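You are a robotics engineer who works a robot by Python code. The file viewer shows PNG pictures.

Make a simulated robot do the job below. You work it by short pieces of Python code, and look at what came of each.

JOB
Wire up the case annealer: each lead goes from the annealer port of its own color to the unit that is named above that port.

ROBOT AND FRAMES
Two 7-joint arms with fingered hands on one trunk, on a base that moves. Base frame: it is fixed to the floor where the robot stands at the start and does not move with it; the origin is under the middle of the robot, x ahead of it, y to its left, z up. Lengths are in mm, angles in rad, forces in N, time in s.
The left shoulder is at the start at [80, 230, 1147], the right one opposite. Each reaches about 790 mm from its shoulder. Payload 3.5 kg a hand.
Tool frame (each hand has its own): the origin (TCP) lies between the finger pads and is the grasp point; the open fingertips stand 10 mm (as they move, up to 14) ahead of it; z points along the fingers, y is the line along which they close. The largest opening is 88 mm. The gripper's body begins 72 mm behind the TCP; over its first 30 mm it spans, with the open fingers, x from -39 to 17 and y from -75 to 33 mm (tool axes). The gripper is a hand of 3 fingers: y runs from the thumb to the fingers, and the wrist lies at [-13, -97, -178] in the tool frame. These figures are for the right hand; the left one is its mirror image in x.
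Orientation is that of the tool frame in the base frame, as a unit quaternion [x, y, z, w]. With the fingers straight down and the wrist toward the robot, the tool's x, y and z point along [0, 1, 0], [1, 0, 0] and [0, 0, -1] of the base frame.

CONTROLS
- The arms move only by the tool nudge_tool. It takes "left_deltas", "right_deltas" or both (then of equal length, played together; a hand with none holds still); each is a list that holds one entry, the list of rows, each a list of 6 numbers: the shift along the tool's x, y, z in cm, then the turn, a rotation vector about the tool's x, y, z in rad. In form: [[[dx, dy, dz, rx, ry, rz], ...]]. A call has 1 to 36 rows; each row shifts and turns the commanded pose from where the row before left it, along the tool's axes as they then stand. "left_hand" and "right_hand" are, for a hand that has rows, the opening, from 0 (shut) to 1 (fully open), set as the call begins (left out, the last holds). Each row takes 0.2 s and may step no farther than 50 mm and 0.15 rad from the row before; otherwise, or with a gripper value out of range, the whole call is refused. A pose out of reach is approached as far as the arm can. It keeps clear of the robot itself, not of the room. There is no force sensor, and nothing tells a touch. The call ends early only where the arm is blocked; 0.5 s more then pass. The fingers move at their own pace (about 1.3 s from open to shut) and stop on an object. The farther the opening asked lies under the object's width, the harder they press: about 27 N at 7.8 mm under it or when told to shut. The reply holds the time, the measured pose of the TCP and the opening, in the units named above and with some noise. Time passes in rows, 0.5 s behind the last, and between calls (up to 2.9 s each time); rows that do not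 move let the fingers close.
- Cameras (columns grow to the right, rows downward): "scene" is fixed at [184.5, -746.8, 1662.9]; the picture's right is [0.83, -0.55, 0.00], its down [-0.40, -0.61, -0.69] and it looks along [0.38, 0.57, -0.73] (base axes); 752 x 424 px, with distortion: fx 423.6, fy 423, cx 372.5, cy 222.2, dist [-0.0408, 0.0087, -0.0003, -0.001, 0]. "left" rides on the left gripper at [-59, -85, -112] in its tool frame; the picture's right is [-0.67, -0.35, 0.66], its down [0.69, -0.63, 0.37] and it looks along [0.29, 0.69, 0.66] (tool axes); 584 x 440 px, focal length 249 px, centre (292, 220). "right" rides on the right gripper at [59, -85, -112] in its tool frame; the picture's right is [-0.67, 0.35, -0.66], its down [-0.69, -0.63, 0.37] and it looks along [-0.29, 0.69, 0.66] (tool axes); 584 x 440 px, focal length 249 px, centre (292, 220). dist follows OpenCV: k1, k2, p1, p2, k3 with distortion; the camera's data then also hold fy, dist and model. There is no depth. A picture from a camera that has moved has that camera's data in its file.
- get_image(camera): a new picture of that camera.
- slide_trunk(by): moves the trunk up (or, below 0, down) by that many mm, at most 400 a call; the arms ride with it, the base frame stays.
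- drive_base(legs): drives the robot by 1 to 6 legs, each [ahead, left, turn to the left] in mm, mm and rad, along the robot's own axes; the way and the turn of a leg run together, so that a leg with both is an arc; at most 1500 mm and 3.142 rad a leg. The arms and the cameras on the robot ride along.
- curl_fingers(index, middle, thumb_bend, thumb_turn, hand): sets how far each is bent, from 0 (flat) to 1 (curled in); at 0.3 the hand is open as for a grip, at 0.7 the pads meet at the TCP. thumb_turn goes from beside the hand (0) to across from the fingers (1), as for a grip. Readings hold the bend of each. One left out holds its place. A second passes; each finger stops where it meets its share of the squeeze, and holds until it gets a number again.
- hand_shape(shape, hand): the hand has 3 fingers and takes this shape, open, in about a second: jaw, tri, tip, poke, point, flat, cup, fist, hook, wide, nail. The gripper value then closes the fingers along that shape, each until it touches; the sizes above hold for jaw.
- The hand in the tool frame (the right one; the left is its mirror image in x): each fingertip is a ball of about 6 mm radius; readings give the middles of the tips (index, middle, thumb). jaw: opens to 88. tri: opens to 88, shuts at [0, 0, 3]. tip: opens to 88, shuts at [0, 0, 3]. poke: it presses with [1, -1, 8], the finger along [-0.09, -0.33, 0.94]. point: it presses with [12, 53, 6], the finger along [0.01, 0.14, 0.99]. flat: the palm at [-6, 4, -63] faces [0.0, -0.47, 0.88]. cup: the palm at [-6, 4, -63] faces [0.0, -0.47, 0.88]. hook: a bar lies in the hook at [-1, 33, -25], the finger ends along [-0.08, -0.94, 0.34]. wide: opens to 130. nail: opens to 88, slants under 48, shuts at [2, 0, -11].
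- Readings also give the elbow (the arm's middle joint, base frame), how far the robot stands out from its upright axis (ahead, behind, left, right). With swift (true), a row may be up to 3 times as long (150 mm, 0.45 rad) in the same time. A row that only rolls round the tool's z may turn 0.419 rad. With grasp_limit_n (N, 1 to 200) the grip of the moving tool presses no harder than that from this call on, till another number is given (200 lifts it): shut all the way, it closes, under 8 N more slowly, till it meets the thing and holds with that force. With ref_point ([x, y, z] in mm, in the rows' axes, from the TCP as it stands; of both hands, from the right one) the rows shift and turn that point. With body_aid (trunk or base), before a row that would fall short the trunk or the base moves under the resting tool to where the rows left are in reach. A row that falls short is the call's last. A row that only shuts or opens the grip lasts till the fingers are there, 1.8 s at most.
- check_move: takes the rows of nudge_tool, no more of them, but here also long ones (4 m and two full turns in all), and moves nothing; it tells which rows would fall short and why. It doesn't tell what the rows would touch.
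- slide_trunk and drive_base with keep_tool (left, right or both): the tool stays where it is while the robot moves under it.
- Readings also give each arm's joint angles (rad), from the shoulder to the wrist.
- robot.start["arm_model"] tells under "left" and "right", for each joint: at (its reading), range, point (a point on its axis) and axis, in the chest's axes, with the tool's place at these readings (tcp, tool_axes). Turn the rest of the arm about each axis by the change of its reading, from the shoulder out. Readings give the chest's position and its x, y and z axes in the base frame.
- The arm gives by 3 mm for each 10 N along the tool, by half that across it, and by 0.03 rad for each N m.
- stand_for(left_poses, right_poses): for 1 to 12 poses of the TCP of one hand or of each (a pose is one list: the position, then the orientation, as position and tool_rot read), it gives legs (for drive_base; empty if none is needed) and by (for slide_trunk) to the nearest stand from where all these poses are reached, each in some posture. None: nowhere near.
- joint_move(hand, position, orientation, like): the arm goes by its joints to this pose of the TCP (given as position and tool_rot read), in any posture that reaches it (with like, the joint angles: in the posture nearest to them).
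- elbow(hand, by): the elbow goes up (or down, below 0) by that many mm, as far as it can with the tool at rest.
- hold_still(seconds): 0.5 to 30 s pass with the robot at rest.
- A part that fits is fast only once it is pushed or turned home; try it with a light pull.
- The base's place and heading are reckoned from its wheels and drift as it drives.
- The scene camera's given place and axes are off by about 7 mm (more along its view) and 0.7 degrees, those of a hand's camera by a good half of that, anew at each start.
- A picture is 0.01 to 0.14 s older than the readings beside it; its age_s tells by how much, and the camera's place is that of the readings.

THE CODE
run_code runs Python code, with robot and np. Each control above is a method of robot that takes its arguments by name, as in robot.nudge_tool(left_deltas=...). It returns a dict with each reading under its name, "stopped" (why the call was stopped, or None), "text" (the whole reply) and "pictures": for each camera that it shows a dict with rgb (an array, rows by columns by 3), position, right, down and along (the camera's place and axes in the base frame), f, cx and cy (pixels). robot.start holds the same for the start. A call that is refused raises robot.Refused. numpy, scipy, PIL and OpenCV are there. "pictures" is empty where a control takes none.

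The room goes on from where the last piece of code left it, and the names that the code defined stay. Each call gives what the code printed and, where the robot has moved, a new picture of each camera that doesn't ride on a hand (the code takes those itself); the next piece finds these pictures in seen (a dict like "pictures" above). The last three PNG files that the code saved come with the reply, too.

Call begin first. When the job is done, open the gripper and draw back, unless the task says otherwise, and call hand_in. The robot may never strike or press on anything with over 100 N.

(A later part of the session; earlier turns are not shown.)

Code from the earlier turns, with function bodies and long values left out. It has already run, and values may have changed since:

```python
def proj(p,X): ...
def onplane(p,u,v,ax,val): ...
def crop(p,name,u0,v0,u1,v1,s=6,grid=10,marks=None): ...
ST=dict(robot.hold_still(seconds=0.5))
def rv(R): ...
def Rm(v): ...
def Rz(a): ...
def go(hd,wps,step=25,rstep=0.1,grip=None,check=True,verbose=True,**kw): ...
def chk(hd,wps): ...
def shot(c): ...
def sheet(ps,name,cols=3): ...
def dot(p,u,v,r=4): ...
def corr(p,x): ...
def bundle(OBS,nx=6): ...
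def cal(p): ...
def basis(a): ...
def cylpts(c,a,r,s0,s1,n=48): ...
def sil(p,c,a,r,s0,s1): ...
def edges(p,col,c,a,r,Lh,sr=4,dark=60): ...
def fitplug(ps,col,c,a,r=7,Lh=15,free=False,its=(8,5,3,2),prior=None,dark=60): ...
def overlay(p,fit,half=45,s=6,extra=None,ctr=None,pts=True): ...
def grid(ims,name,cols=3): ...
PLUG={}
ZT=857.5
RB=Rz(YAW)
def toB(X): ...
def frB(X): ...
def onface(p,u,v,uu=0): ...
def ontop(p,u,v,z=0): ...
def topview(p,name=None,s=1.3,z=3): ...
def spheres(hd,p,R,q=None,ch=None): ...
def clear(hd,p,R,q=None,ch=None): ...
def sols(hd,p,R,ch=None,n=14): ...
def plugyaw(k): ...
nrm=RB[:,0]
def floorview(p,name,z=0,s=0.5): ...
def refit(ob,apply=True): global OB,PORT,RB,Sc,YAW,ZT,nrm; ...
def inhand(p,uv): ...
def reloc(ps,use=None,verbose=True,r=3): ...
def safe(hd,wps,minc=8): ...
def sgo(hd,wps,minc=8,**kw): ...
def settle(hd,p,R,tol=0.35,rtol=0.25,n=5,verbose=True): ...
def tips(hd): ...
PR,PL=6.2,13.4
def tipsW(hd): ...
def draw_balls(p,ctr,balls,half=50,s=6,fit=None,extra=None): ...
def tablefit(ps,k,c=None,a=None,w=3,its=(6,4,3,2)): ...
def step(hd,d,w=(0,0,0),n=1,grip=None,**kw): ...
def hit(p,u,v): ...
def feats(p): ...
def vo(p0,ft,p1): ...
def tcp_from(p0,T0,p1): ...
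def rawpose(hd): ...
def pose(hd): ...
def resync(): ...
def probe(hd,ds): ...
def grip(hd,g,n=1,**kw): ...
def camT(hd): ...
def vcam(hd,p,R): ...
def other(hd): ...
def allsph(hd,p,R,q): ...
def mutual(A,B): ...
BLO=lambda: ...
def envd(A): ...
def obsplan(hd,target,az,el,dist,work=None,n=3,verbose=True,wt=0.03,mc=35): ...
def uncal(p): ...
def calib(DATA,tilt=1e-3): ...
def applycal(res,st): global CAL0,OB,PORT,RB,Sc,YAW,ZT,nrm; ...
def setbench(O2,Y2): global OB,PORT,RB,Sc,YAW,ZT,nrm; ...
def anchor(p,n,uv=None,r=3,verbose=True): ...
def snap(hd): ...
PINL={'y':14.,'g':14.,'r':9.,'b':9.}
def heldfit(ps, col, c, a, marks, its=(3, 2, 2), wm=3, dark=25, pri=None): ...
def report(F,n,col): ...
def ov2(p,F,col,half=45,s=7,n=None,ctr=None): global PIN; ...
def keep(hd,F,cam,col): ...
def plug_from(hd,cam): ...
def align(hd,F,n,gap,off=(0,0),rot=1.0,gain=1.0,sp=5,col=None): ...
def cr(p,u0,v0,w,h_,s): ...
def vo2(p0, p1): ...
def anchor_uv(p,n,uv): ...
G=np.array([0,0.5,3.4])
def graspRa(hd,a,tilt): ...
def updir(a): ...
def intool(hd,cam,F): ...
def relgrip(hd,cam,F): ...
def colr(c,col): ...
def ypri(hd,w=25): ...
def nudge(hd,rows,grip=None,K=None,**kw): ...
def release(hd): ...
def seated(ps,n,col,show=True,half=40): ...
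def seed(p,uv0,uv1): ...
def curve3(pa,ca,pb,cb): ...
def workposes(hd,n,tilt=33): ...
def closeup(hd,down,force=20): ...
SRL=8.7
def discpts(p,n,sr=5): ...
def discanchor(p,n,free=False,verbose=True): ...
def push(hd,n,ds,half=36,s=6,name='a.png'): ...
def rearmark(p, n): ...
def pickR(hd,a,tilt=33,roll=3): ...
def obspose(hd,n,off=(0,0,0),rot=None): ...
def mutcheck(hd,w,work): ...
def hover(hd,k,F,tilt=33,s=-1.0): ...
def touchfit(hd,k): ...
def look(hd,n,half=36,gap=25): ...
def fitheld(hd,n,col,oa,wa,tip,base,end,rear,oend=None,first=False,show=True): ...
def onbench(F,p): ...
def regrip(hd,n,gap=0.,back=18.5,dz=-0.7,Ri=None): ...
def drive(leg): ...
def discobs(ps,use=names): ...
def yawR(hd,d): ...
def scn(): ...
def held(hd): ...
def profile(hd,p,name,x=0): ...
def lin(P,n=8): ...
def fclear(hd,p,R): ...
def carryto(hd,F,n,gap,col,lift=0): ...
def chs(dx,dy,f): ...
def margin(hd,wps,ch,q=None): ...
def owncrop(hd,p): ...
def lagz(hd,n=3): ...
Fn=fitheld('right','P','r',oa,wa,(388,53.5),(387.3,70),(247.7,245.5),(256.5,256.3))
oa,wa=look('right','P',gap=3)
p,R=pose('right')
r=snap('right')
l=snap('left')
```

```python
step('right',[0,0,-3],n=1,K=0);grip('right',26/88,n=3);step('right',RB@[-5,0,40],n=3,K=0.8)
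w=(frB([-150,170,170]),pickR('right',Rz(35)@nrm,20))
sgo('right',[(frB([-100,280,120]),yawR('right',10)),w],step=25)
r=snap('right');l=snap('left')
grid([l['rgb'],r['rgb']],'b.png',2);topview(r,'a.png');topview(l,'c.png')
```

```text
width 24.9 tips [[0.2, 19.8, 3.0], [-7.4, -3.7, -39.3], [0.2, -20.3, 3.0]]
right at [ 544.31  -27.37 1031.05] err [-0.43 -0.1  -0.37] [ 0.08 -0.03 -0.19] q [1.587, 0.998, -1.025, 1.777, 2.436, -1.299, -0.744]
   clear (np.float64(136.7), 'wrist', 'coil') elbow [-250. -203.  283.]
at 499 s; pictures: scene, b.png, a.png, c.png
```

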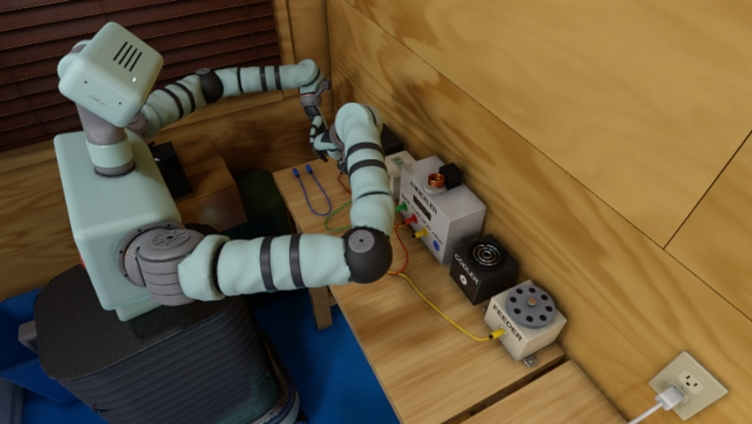

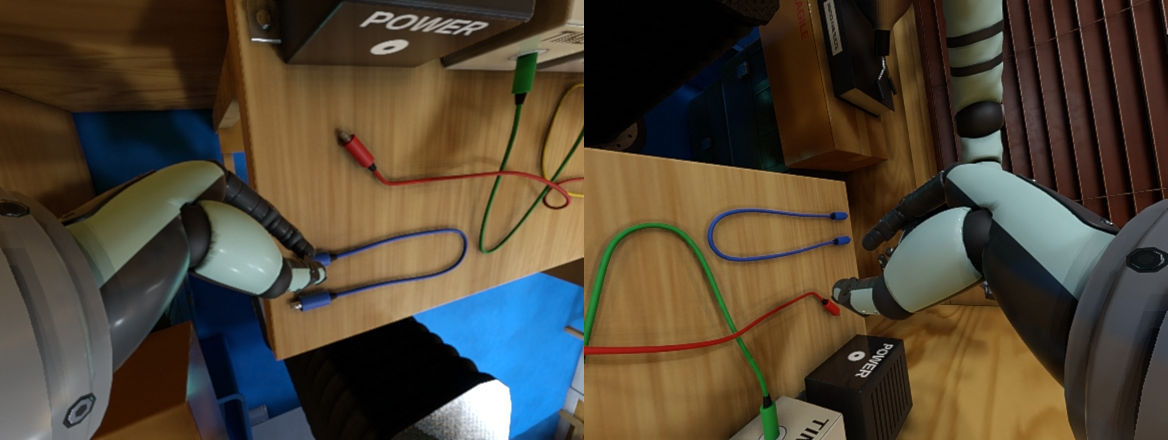

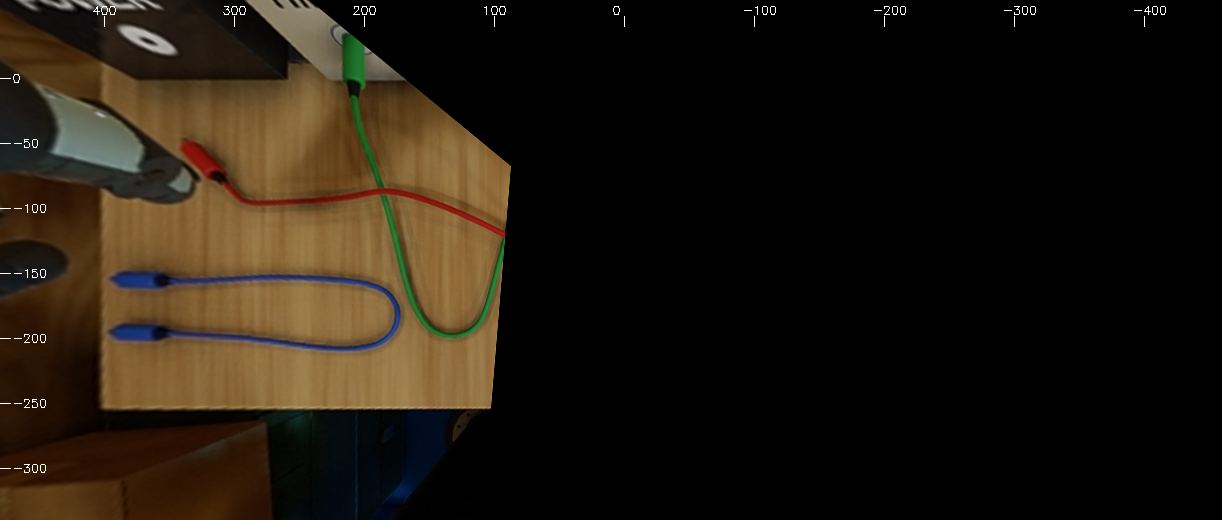

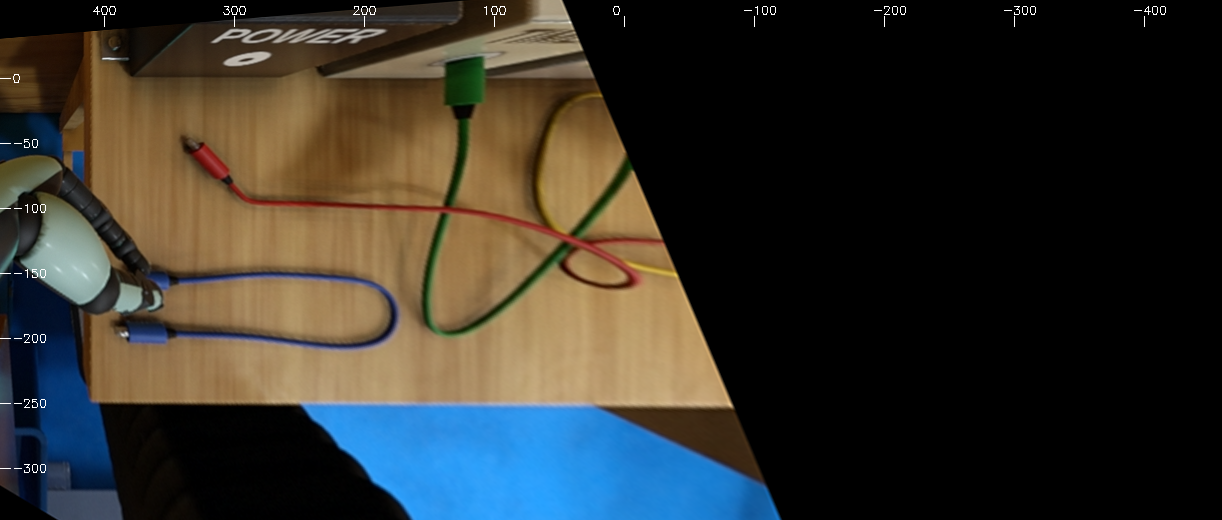

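```python
w=(frB([-160,20,150]),pickR('right',Rz(20)@nrm,12))
sgo('right',[w],step=25)
r=snap('right')
grid([r['rgb']],'b.png',1);topview(r,'a.png');crop(r,'c.png',0,140,300,440,3,20)
```

```text
right at [ 515.94 -175.13 1011.05] err [ 0.82 -0.2  -0.37] [ 0.07  0.09 -0.02] q [1.438, 1.454, -1.014, 1.958, 2.601, -1.293, -0.752]
   clear (np.float64(135.1), 'ring', 'coil') elbow [-333. -306.  299.]
at 502 s; pictures: scene, b.png, a.png, c.png
```

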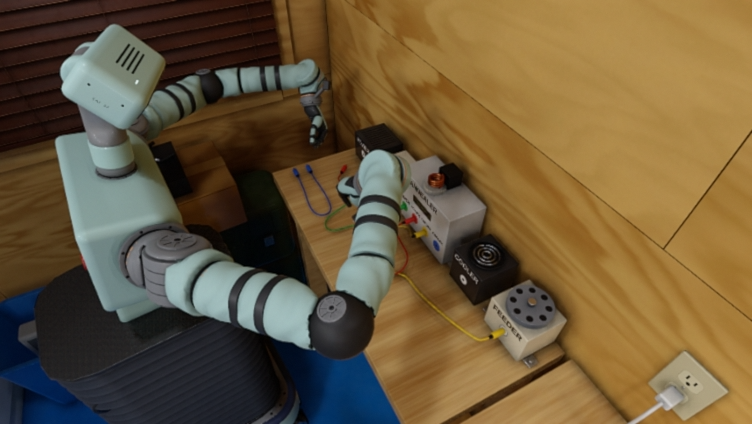

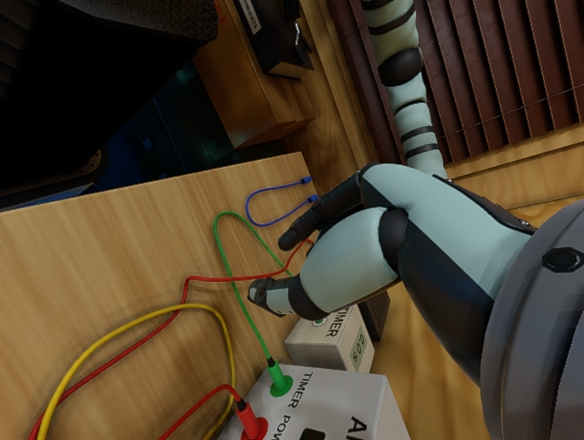

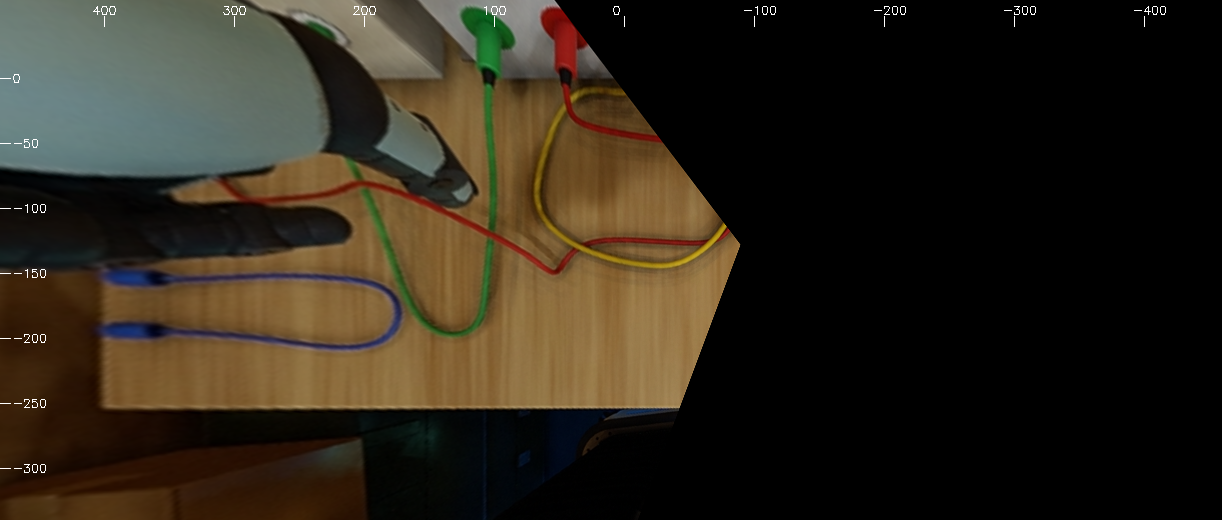

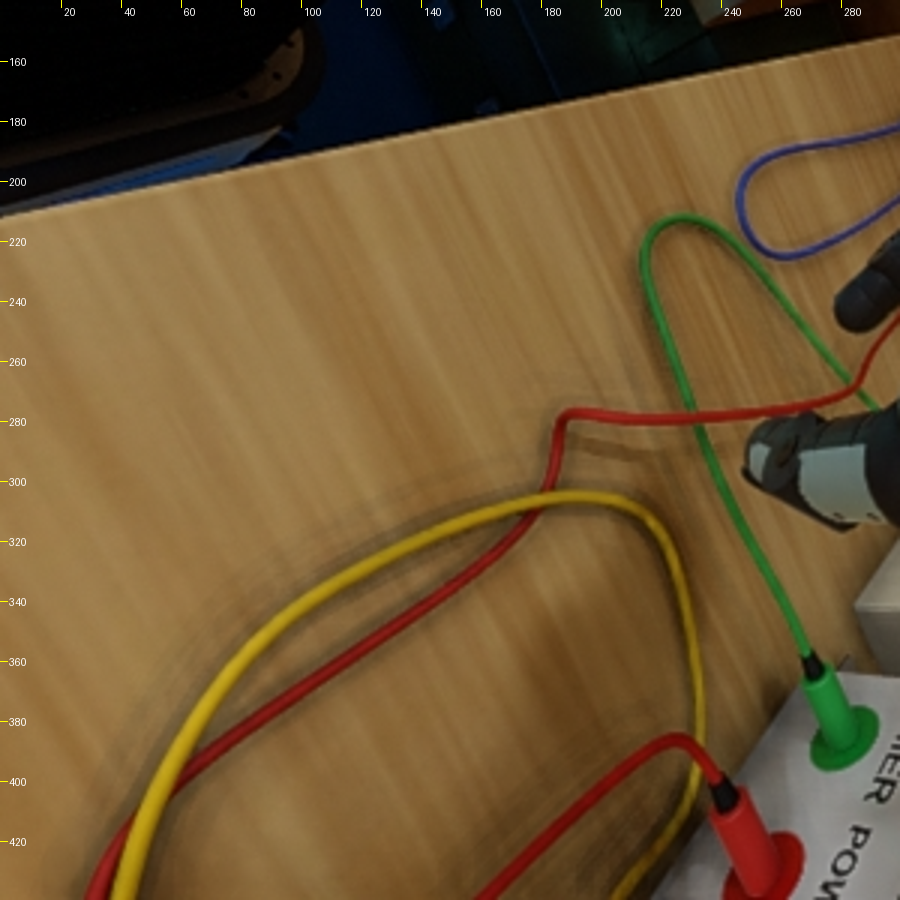

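```python
l=snap('left');l2=discanchor(l,'P')
c0,a0=seed(l2,(368,164),(349,141));F=tablefit([l2],'r1',c0,a0);print(toB(F['c']),F['a']@RB,F['n'],F['res']);PLUG['r1'].update(F)
img=l2['rgb'].astype(float);bl=img[...,2]-img[...,0]
pts=[]
for u in range(345,440,10):
    col=np.clip(bl[222:258,u]+20,0,None);v=222+(col*np.arange(len(col))).sum()/col.sum();pts.append(toB(onplane(l2,u,v,2,ZT+1.9)))
pts=np.array(pts);print(pts.round(1));BC=pts
Rg=pickR('right',F['a']);tp=F['c']-Rg@G
sgo('right',[(frB([-110,250,120]),Rg),(tp+[0,0,35],Rg)],grip=24/88)
r=snap('right');F=onbench(tablefit([r],'r1'),r);print(toB(F['c']),F['a']@RB,F['n'],F['res'])
F2=hover('right','r1',F,s=-3);print(toB(tipsW('right')))
l=snap('left');l2=discanchor(l,'P');grid([draw_balls(l2,F2['c'],tipsW('right')[[0,2]],45,8,F2)],'b.png',1)
```

```text
disc left P 90 res 0.21 shift [-0.77 -0.74  0.33] hole px [387.57  47.03] r 11.4
[-64.07 320.71   6.16] [0.72 0.69 0.  ] [78] 0.19477374851419427
[[-157.1  331.9    1.9]
 [-156.3  321.     1.9]
 [-155.2  309.8    1.9]
 [-154.3  298.3    1.9]
 [-153.4  286.5    1.9]
 [-152.9  274.4    1.9]
 [-153.   261.9    1.9]
 [-153.5  248.9    1.9]
 [-154.4  235.6    1.9]
 [-155.4  221.8    1.9]]
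right at [646.49 110.3  904.98] err [-1.06  0.46 -0.32] [-0.05 -0.03  0.14] q [1.478, 0.41, -1.044, 1.084, 2.227, -1.152, -1.36]
   clear (np.float64(41.5), 'thumb', 'P') elbow [-227.  -48.  190.]
[-60.95 322.61   6.2 ] [0.73 0.68 0.  ] [50] 0.09870040733910912
right at [646.07 110.73 874.31] err [ 0.24 -0.2   0.39] [-0.04 -0.08 -0.07] q [1.428, 0.38, -1.044, 1.054, 2.189, -1.121, -1.405]
[-63.13 321.82   6.2 ] [0.75 0.67 0.  ] [36] 0.07
plug in tool [1.78 0.72 7.54] [-0.84 -0.03  0.54] | pinch rel plug: along -1.0 side -1.1 above 5.0 each [4.9 5.2]
[[  0.   18.3   2.9]
 [ -7.4  -3.7 -39.3]
 [ -0.2 -19.    2.6]]
[[-75.74 333.51  12.19]
 [-71.52 304.48  50.38]
 [-50.28 306.3   10.54]]
disc left P 90 res 0.25 shift [-0.67 -1.33  0.86] hole px [389.09  47.01] r 11.4
at 507 s; pictures: scene, a.png, b.png
```

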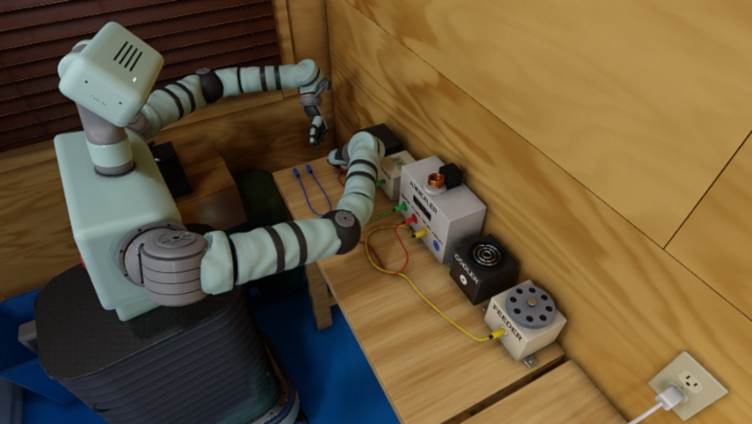

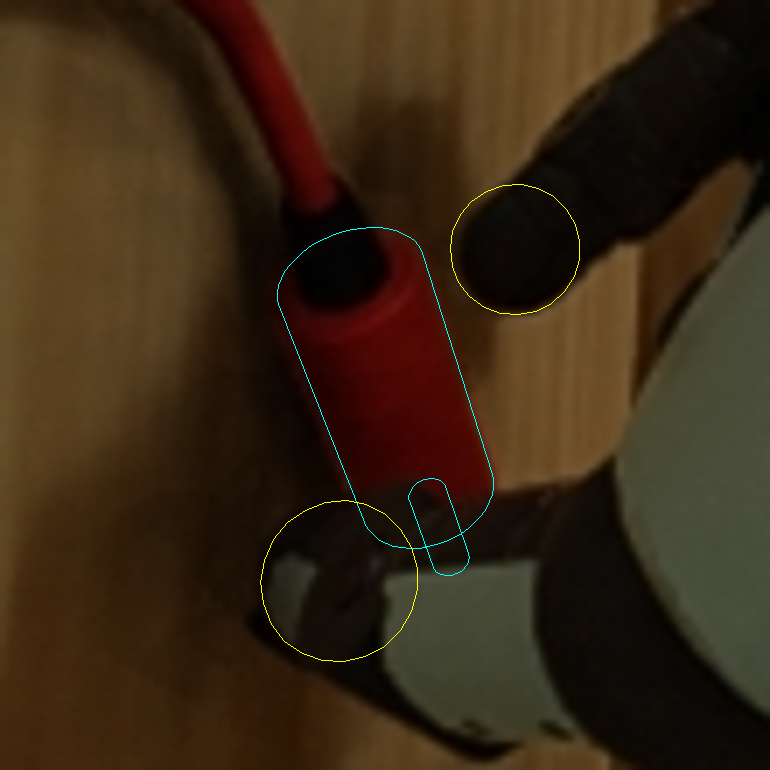

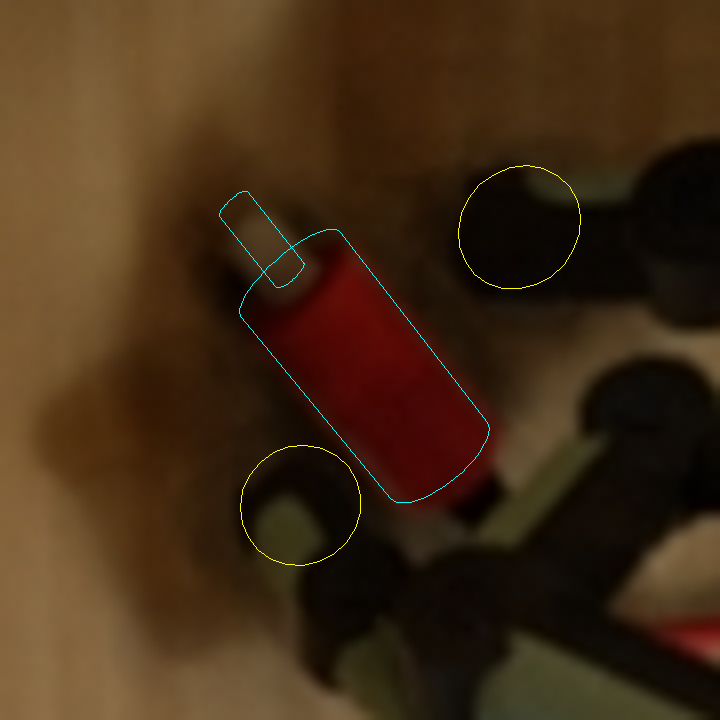

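```python
step('right',-3*F2['a'],n=1,K=0)
c=closeup('right',6.5,force=7)
p,R=pose('right');R2=pickR('right',Rz(50)@nrm)
a_=Rz(50)@nrm
tgt=frB([-153.6,288,6.2+3.8])+1.5*a_-R2@G
print(mutcheck('left',pose('left'),[(tgt,R2)]))
sgo('right',[(tgt+[0,0,12],R2),(tgt+[0,0,2],R2)],step=10)
r=snap('right');l=snap('left');print(ST['right_grip_width'],toB(tipsW('right')))
q=proj(l,tgt).astype(int);crop(l,'b.png',q[0]-45,q[1]-45,q[0]+45,q[1]+45,9,5);crop(r,'c.png',225,210,325,330,8,5)
```

```text
lag z -2.6937502404107363
width 7.3 tips [[0.9, 8.7, 2.3], [-7.6, -3.7, -44.1], [-2.3, -12.2, 3.5]]
7.3 [  0.9   8.7   2.3  -2.3 -12.2   3.5]
3.9 [  1.2  10.    4.3  -1.2 -12.1   2.3]
[np.float64(94.0)]
right at [553.29  91.4  876.1 ] err [ 0.73 -1.94 -0.6 ] [ 0.09 -0.02  0.08] q [1.337, 0.583, -1.096, 1.557, 2.073, -1.037, -1.229]
   clear (np.float64(30.2), 'idx', 'table') elbow [-238. -113.  167.]
5.4 [[-161.23  296.75   11.68]
 [-161.31  272.29   57.76]
 [-143.12  284.39   13.42]]
at 515 s; pictures: scene, a.png, b.png, c.png
```

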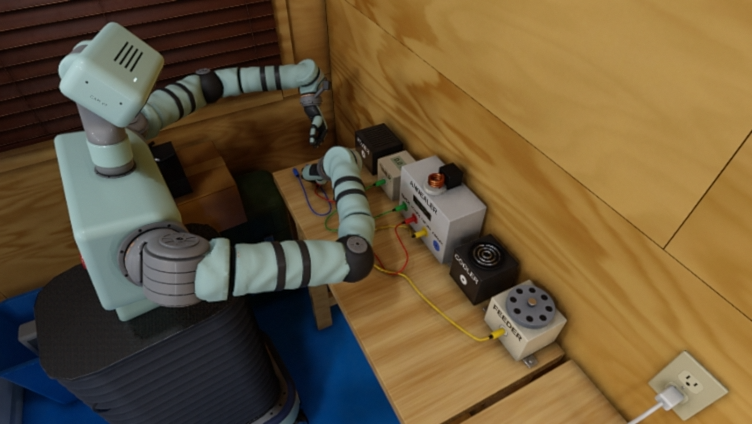

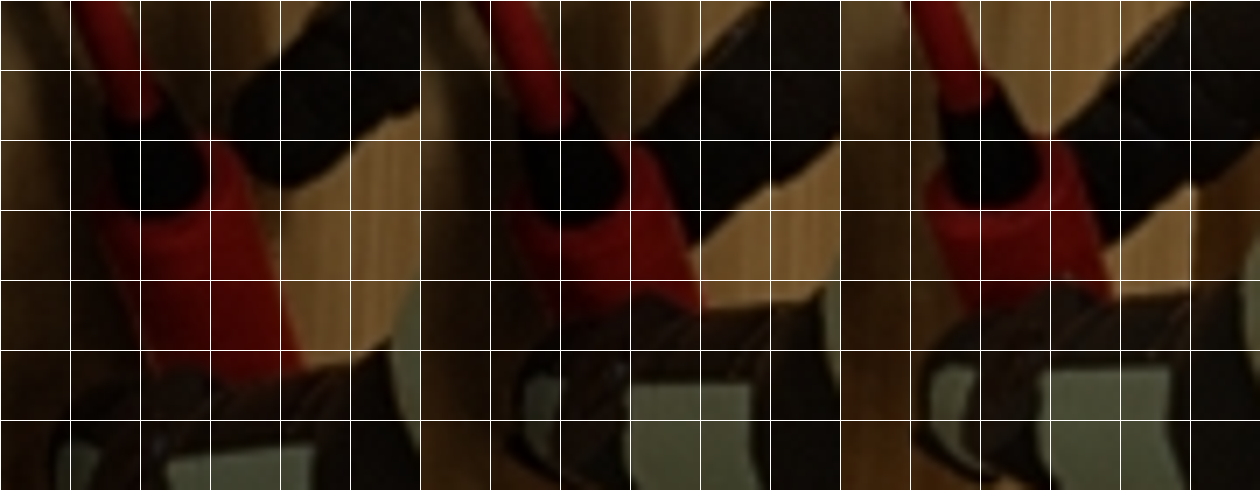

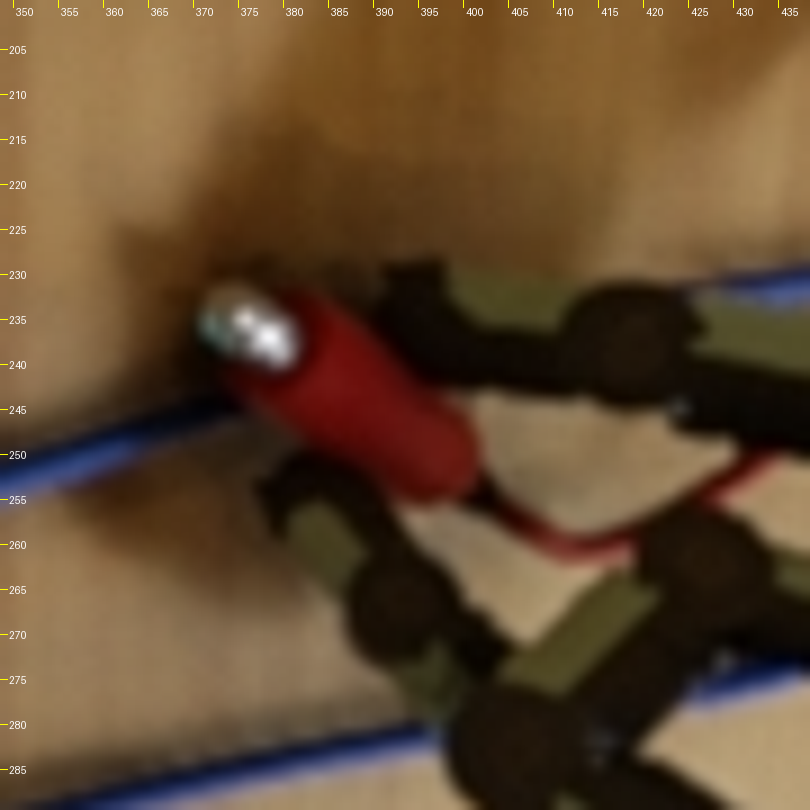

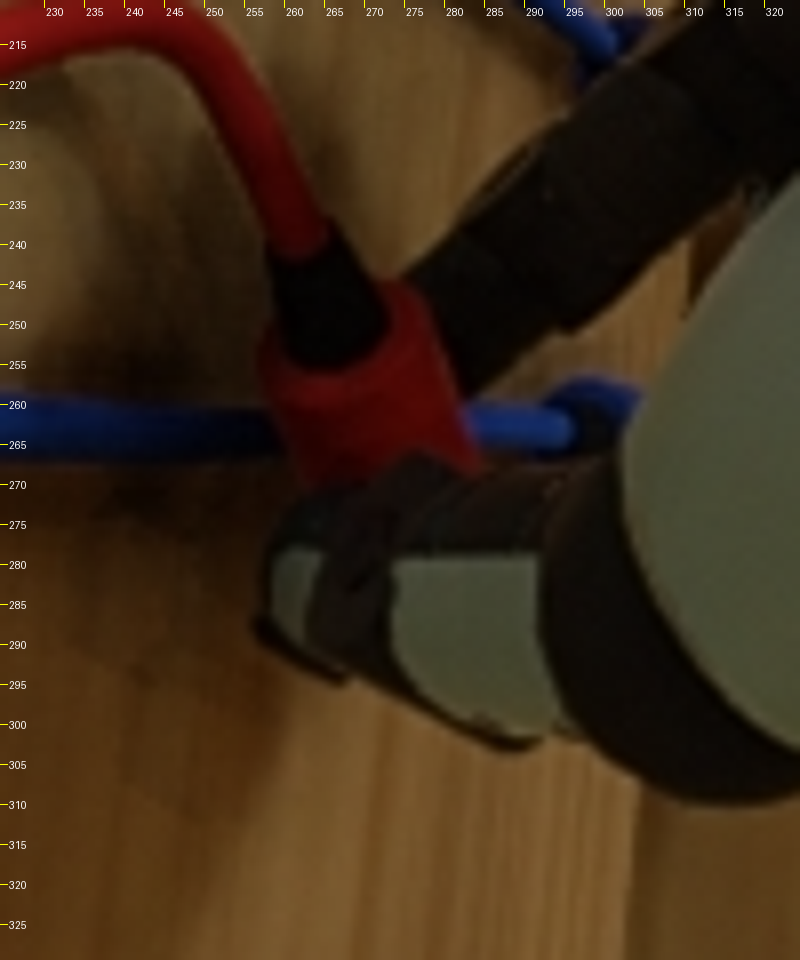

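```python
step('right',[0,0,-1.2],n=1,K=0)
grip('right',16/88,n=3)
step('right',[0,0,-2.3],n=2,K=0)
r=snap('right');l=snap('left');print(ST['right_grip_width'],toB(tipsW('right')),(pose('right')[0]-rawpose('right')[0])@RB)
crop(l,'b.png',q[0]-45,q[1]-45,q[0]+45,q[1]+45,9,5);crop(r,'c.png',225,210,325,330,8,5)
```

```text
width 18.6 tips [[-0.5, 14.4, 2.1], [-6.9, -3.0, -40.1], [0.3, -14.4, 1.6]]
16.7 [[-164.34  299.66   11.17]
 [-160.82  273.75   49.13]
 [-142.24  281.34    8.64]] [-0.    0.81  0.6 ]
at 518 s; pictures: scene, b.png, c.png
```

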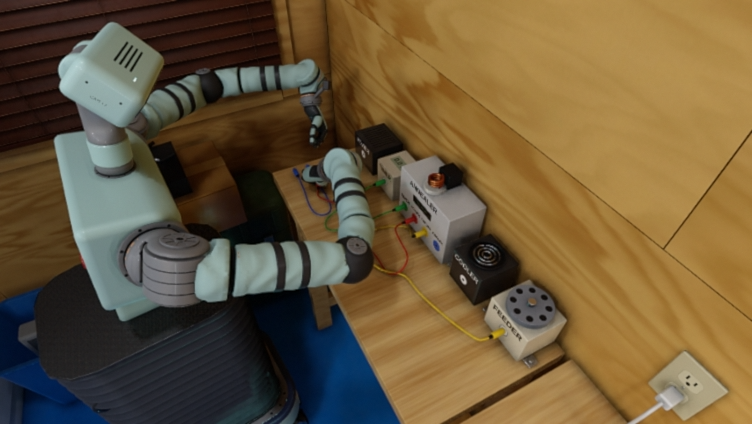

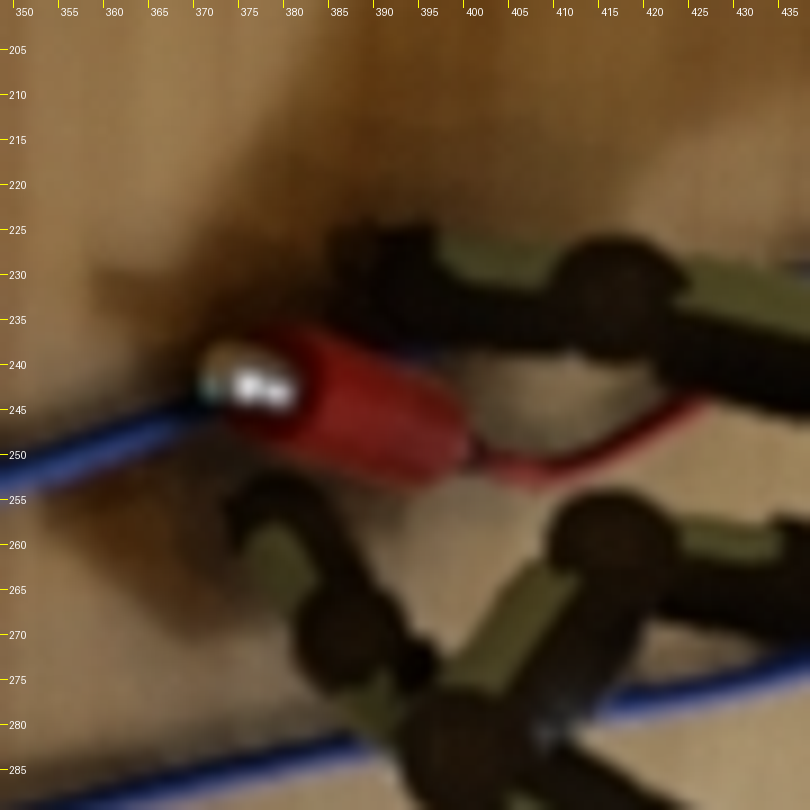

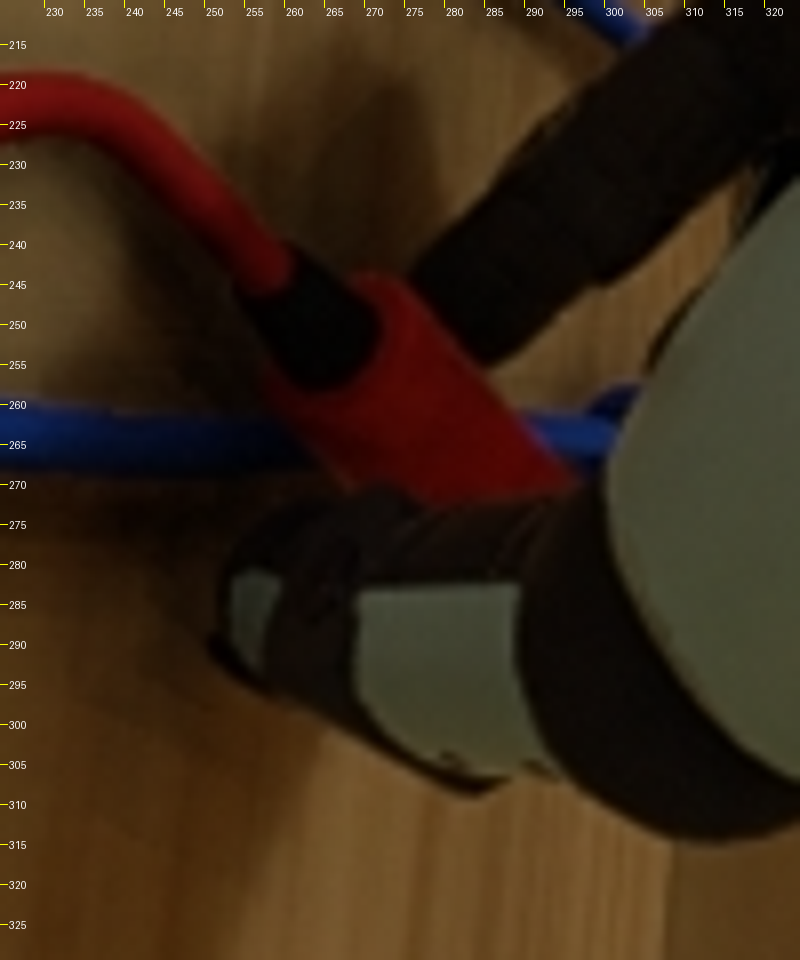

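```python
l2=discanchor(l,'P');p,R=pose('right')
m=[(0,PL+PINL['r'],372,241),(0,PL,379.5,243),(1,-PL,267,252),(1,-PL-SRL,257.5,243)]
F=heldfit([l2,r],'r',p+R@G,Rz(62)@nrm,m);relgrip('right',r,F);print(np.degrees(np.arctan2(*(F['a']@RB)[[1,0]])),np.degrees(np.arcsin(F['a'][2])))
grid([draw_balls(x,F['c'],tipsW('right')[[0,2]],45,7,F) for x in(l2,r)],'a.png',2)
```

```text
disc left P 90 res 0.25 shift [-0.61 -1.29  0.84] hole px [388.82  47.  ] r 11.4
marks only [-154.04  291.95   11.07] [0.44 0.87 0.2 ] | fit [-153.51  292.42   10.84] [0.47 0.85 0.23] [48, 25] 0.25 mark res [ 1.  -1.  -0.6 -0.8 -1.1  0.1 -0.   0.2]
plug in tool [-2.25  0.55  1.66] [-0.92  0.2   0.34] | pinch rel plug: along -1.6 side -0.2 above -1.5 each [-1.  -2.1]
61.18039687130504 13.271383354564074
at 518 s; pictures: a.png
```

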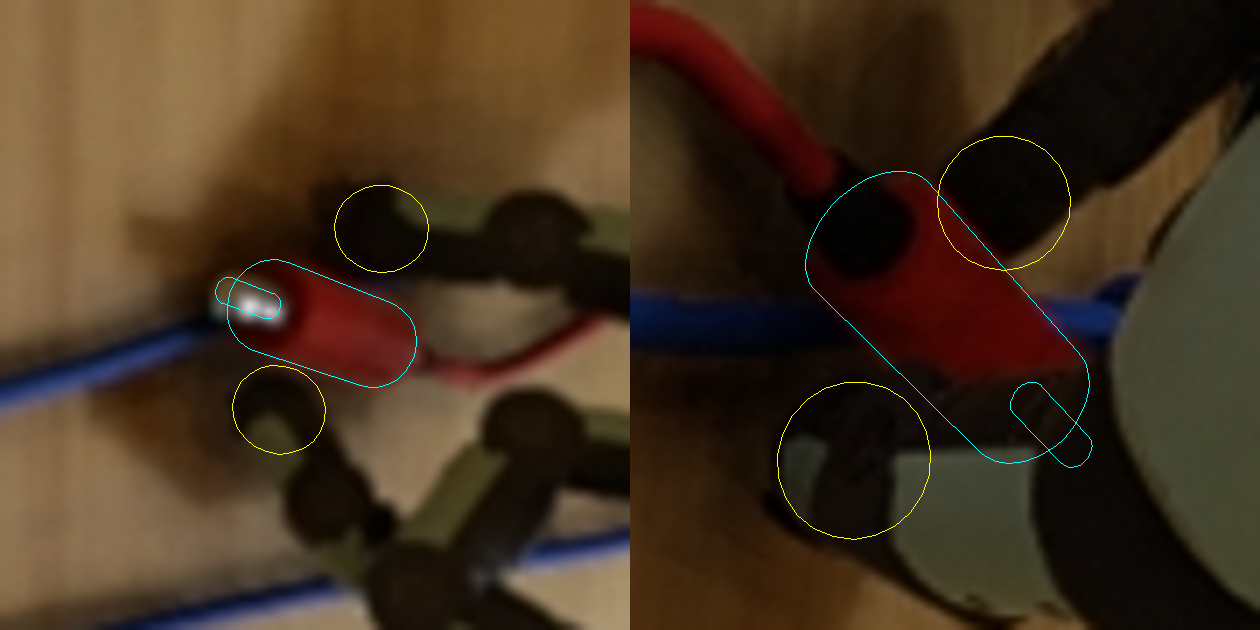

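```python
p,R=pose('right');R3=pickR('right',Rz(59)@nrm,43);piv=p+R@np.array([0,0,2.])
w=(piv-R3@np.array([0,0,2.])-0.7*F['a']+[0,0,0.2],R3);print(clear('right',*w))
go('right',w,step=3,rstep=.05)
c=closeup('right',0.0,force=7)
l=snap('left');l2=discanchor(l,'P')
q=proj(l,pose('right')[0]).astype(int);crop(l,'b.png',q[0]-45,q[1]-45,q[0]+45,q[1]+45,9,5);crop(c,'c.png',235,220,325,330,9,5)
```

```text
(np.float64(21.9), 'idx', 'table')
right at [553.11  90.25 872.33] err [-0.25  0.28  0.1 ] [-0.04  0.06  0.  ] q [1.213, 0.572, -0.988, 1.548, 2.143, -1.079, -1.552]
lag z 0.12574718325777212
width 7.9 tips [[0.4, 9.8, 2.8], [-7.0, -3.7, -42.1], [-0.7, -11.8, 3.1]]
7.6 [  0.4   9.8   2.8  -0.7 -11.8   3.1]
7.6 [  0.4   9.8   2.8  -0.7 -11.8   3.1]
disc left P 90 res 0.16 shift [-0.49 -1.38  0.96] hole px [388.26  47.51] r 11.4
at 523 s; pictures: scene, a.png, b.png, c.png
```

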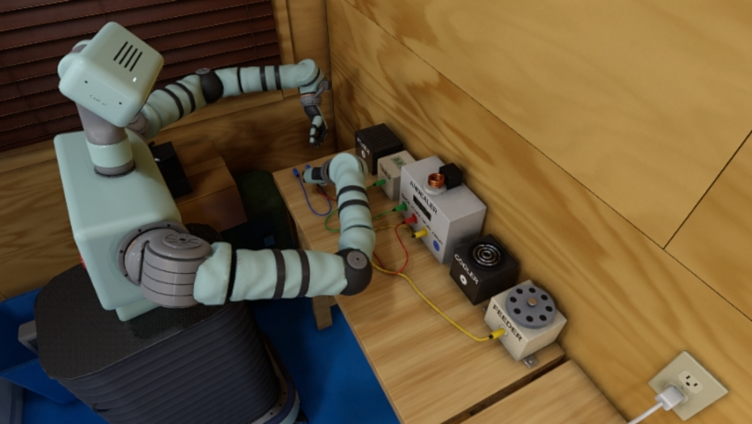

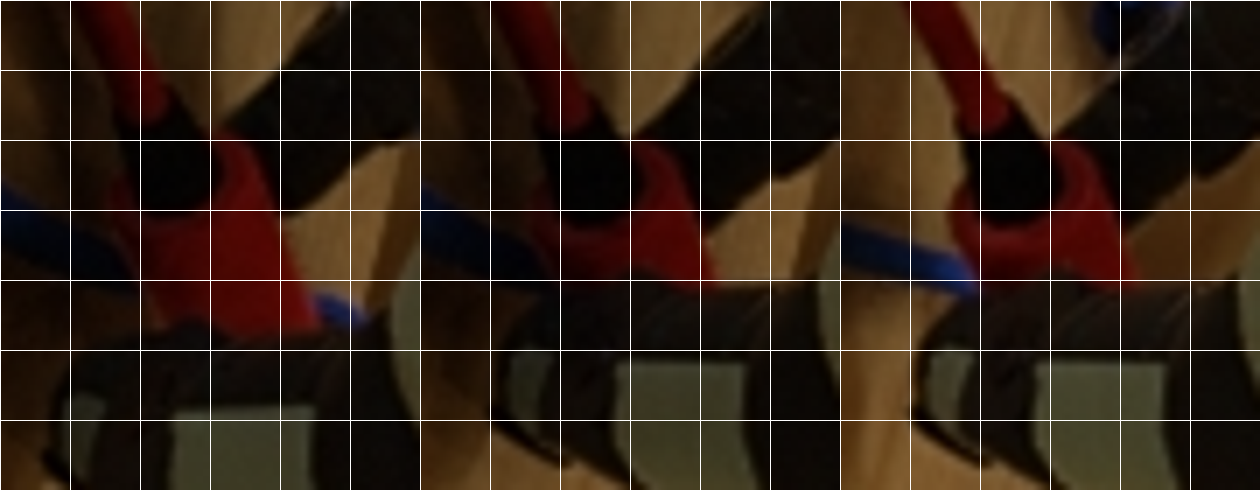

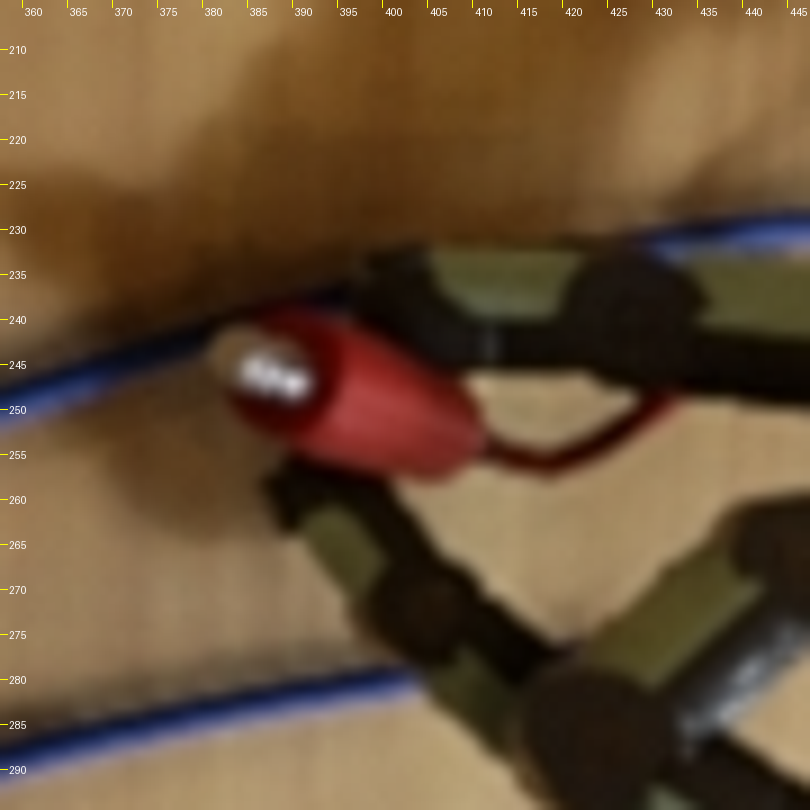

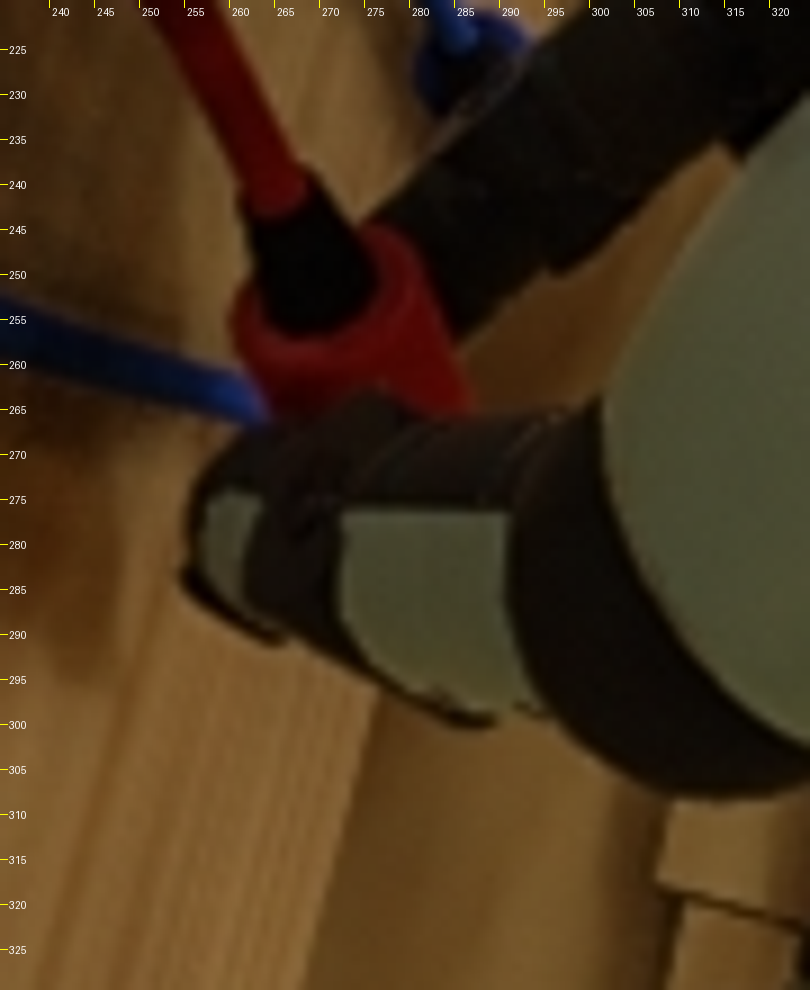

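```python
p,R=pose('right')
m=[(0,PL+PINL['r'],382,243.5),(0,PL,389,246.2),(1,-PL,271,252.3),(1,-PL-SRL,265,240.7)]
F=heldfit([l2,c],'r',p+R@G,F['a'],m);keep('right',F,c,'r');relgrip('right',c,F)
F=plug_from('right',c);w=carryto('right',F,'P',9,'r');print(toB(w[0]),np.degrees(rv(w[1]@pickR('right',nrm).T))@RB)
Rh=Rm(0.5*rv(w[1]@R.T))@R
sgo('right',[(frB([-110,310,36]),Rh),(w[0]-25*nrm,w[1]),w],step=10,rstep=.07)
oa,wa=look('right','P',gap=9)
```

```text
marks only [-151.56  293.27   24.87] [0.46 0.85 0.25] | fit [-151.28  292.88   24.54] [0.44 0.87 0.23] [34, 30] 0.29 mark res [-0.   0.  -0.9 -0.8 -0.9 -0.   0.   1.3]
plug in tool [-3.87  1.05  4.21] [-0.86  0.08  0.5 ]
plug in tool [-3.87  1.05  4.21] [-0.86  0.08  0.5 ] | pinch rel plug: along -4.0 side -1.7 above -0.8 each [-0.9 -0.6]
check [-0. -0.  0.]
[-37.23 320.48  42.39] [-0.86  3.17 -4.32]
right at [673.18 109.16 902.31] err [-0.03 -0.06  0.76] [-0.2  -0.13 -0.08] q [1.532, 0.429, -1.189, 1.344, 1.243, -0.955, 0.061]
   clear (np.float64(33.3), 'mid', 'P') elbow [-226.  -50.  205.]
7.7 [ 0.1 10.2  3.2  0.3 -9.8  3.6]
disc left P 90 res 0.25 shift [-0.64 -1.34  0.88] hole px [389.17  47.07] r 11.4
disc right P 37 res 0.19 shift [-0.42  0.53 -0.27] hole px [291.82 295.76] r 11.4
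tip rel hole [-8.21  0.86 -0.73] yaw 0.2 pitch -0.4
predicted in observer: tip [386.91  61.89] base [386.59  78.06] end [385.49 134.22] | own: end [265.01 242.01] rear [270.13 252.27]
at 527 s; pictures: scene, a.png, b.png
```

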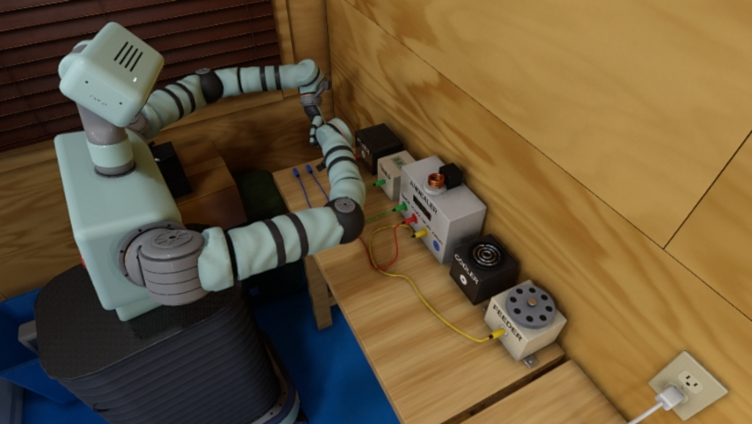

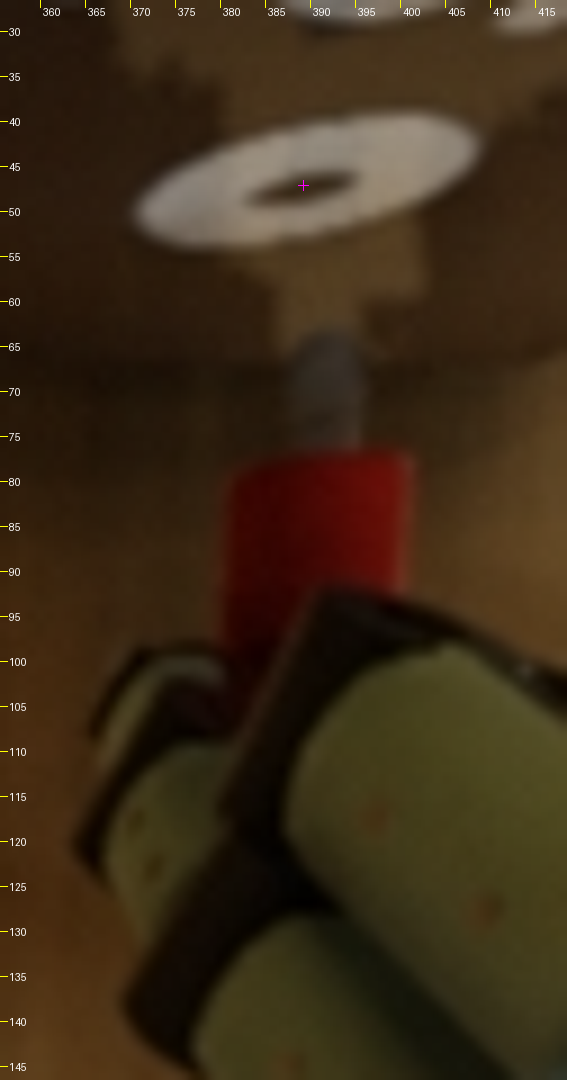

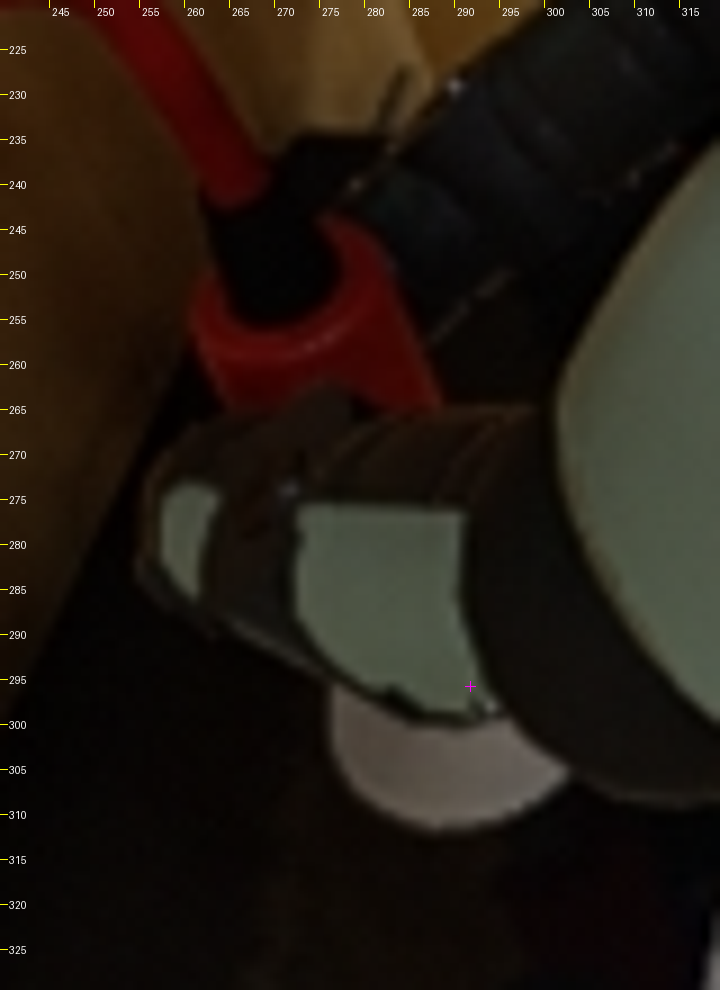

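```python
Fn=fitheld('right','P','r',oa,wa,(392.2,63),(391,78.3),(265.5,239.8),(271.2,251.5))
align('right',Fn,'P',2.8,rot=.8)
oa,wa=look('right','P',gap=3)
```

```text
marks only [-31.94 319.85  40.65] [ 1.   -0.08  0.03] | fit [-32.22 319.54  40.78] [ 1.   -0.07  0.02] [57, 9] 0.17 mark res [ 0.4 -0.   0.1  1.   0.1  0.6 -0.5  0.1]
tip rel hole [-9.38 -2.01  1.3 ] yaw -3.9 pitch 1.3
plug in tool [-3.67 -0.24  2.5 ] [-0.88  0.01  0.47]
plug in tool [-3.67 -0.24  2.5 ] [-0.88  0.01  0.47] | pinch rel plug: along -3.0 side 0.5 above -2.6 each [-2.4 -2.8]
move [ 6.5   0.5  -0.79] turn [-0.    1.05  3.09]
7.7 [ 0.1 10.2  3.2  0.3 -9.8  3.6]
disc left P 49 res 0.21 shift [-0.72 -1.25  0.77] hole px [389.28  46.34] r 11.4
disc right P 43 res 0.25 shift [-0.53  0.18 -0.77] hole px [289.14 291.57] r 11.4
tip rel hole [-2.21 -0.95  0.74] yaw -1.2 pitch 0.6
predicted in observer: tip [391.18  49.91] base [390.32  66.62] end [387.35 124.42] | own: end [265.6  240.35] rear [270.73 251.55]
at 528 s; pictures: scene, c.png, a.png, b.png
```

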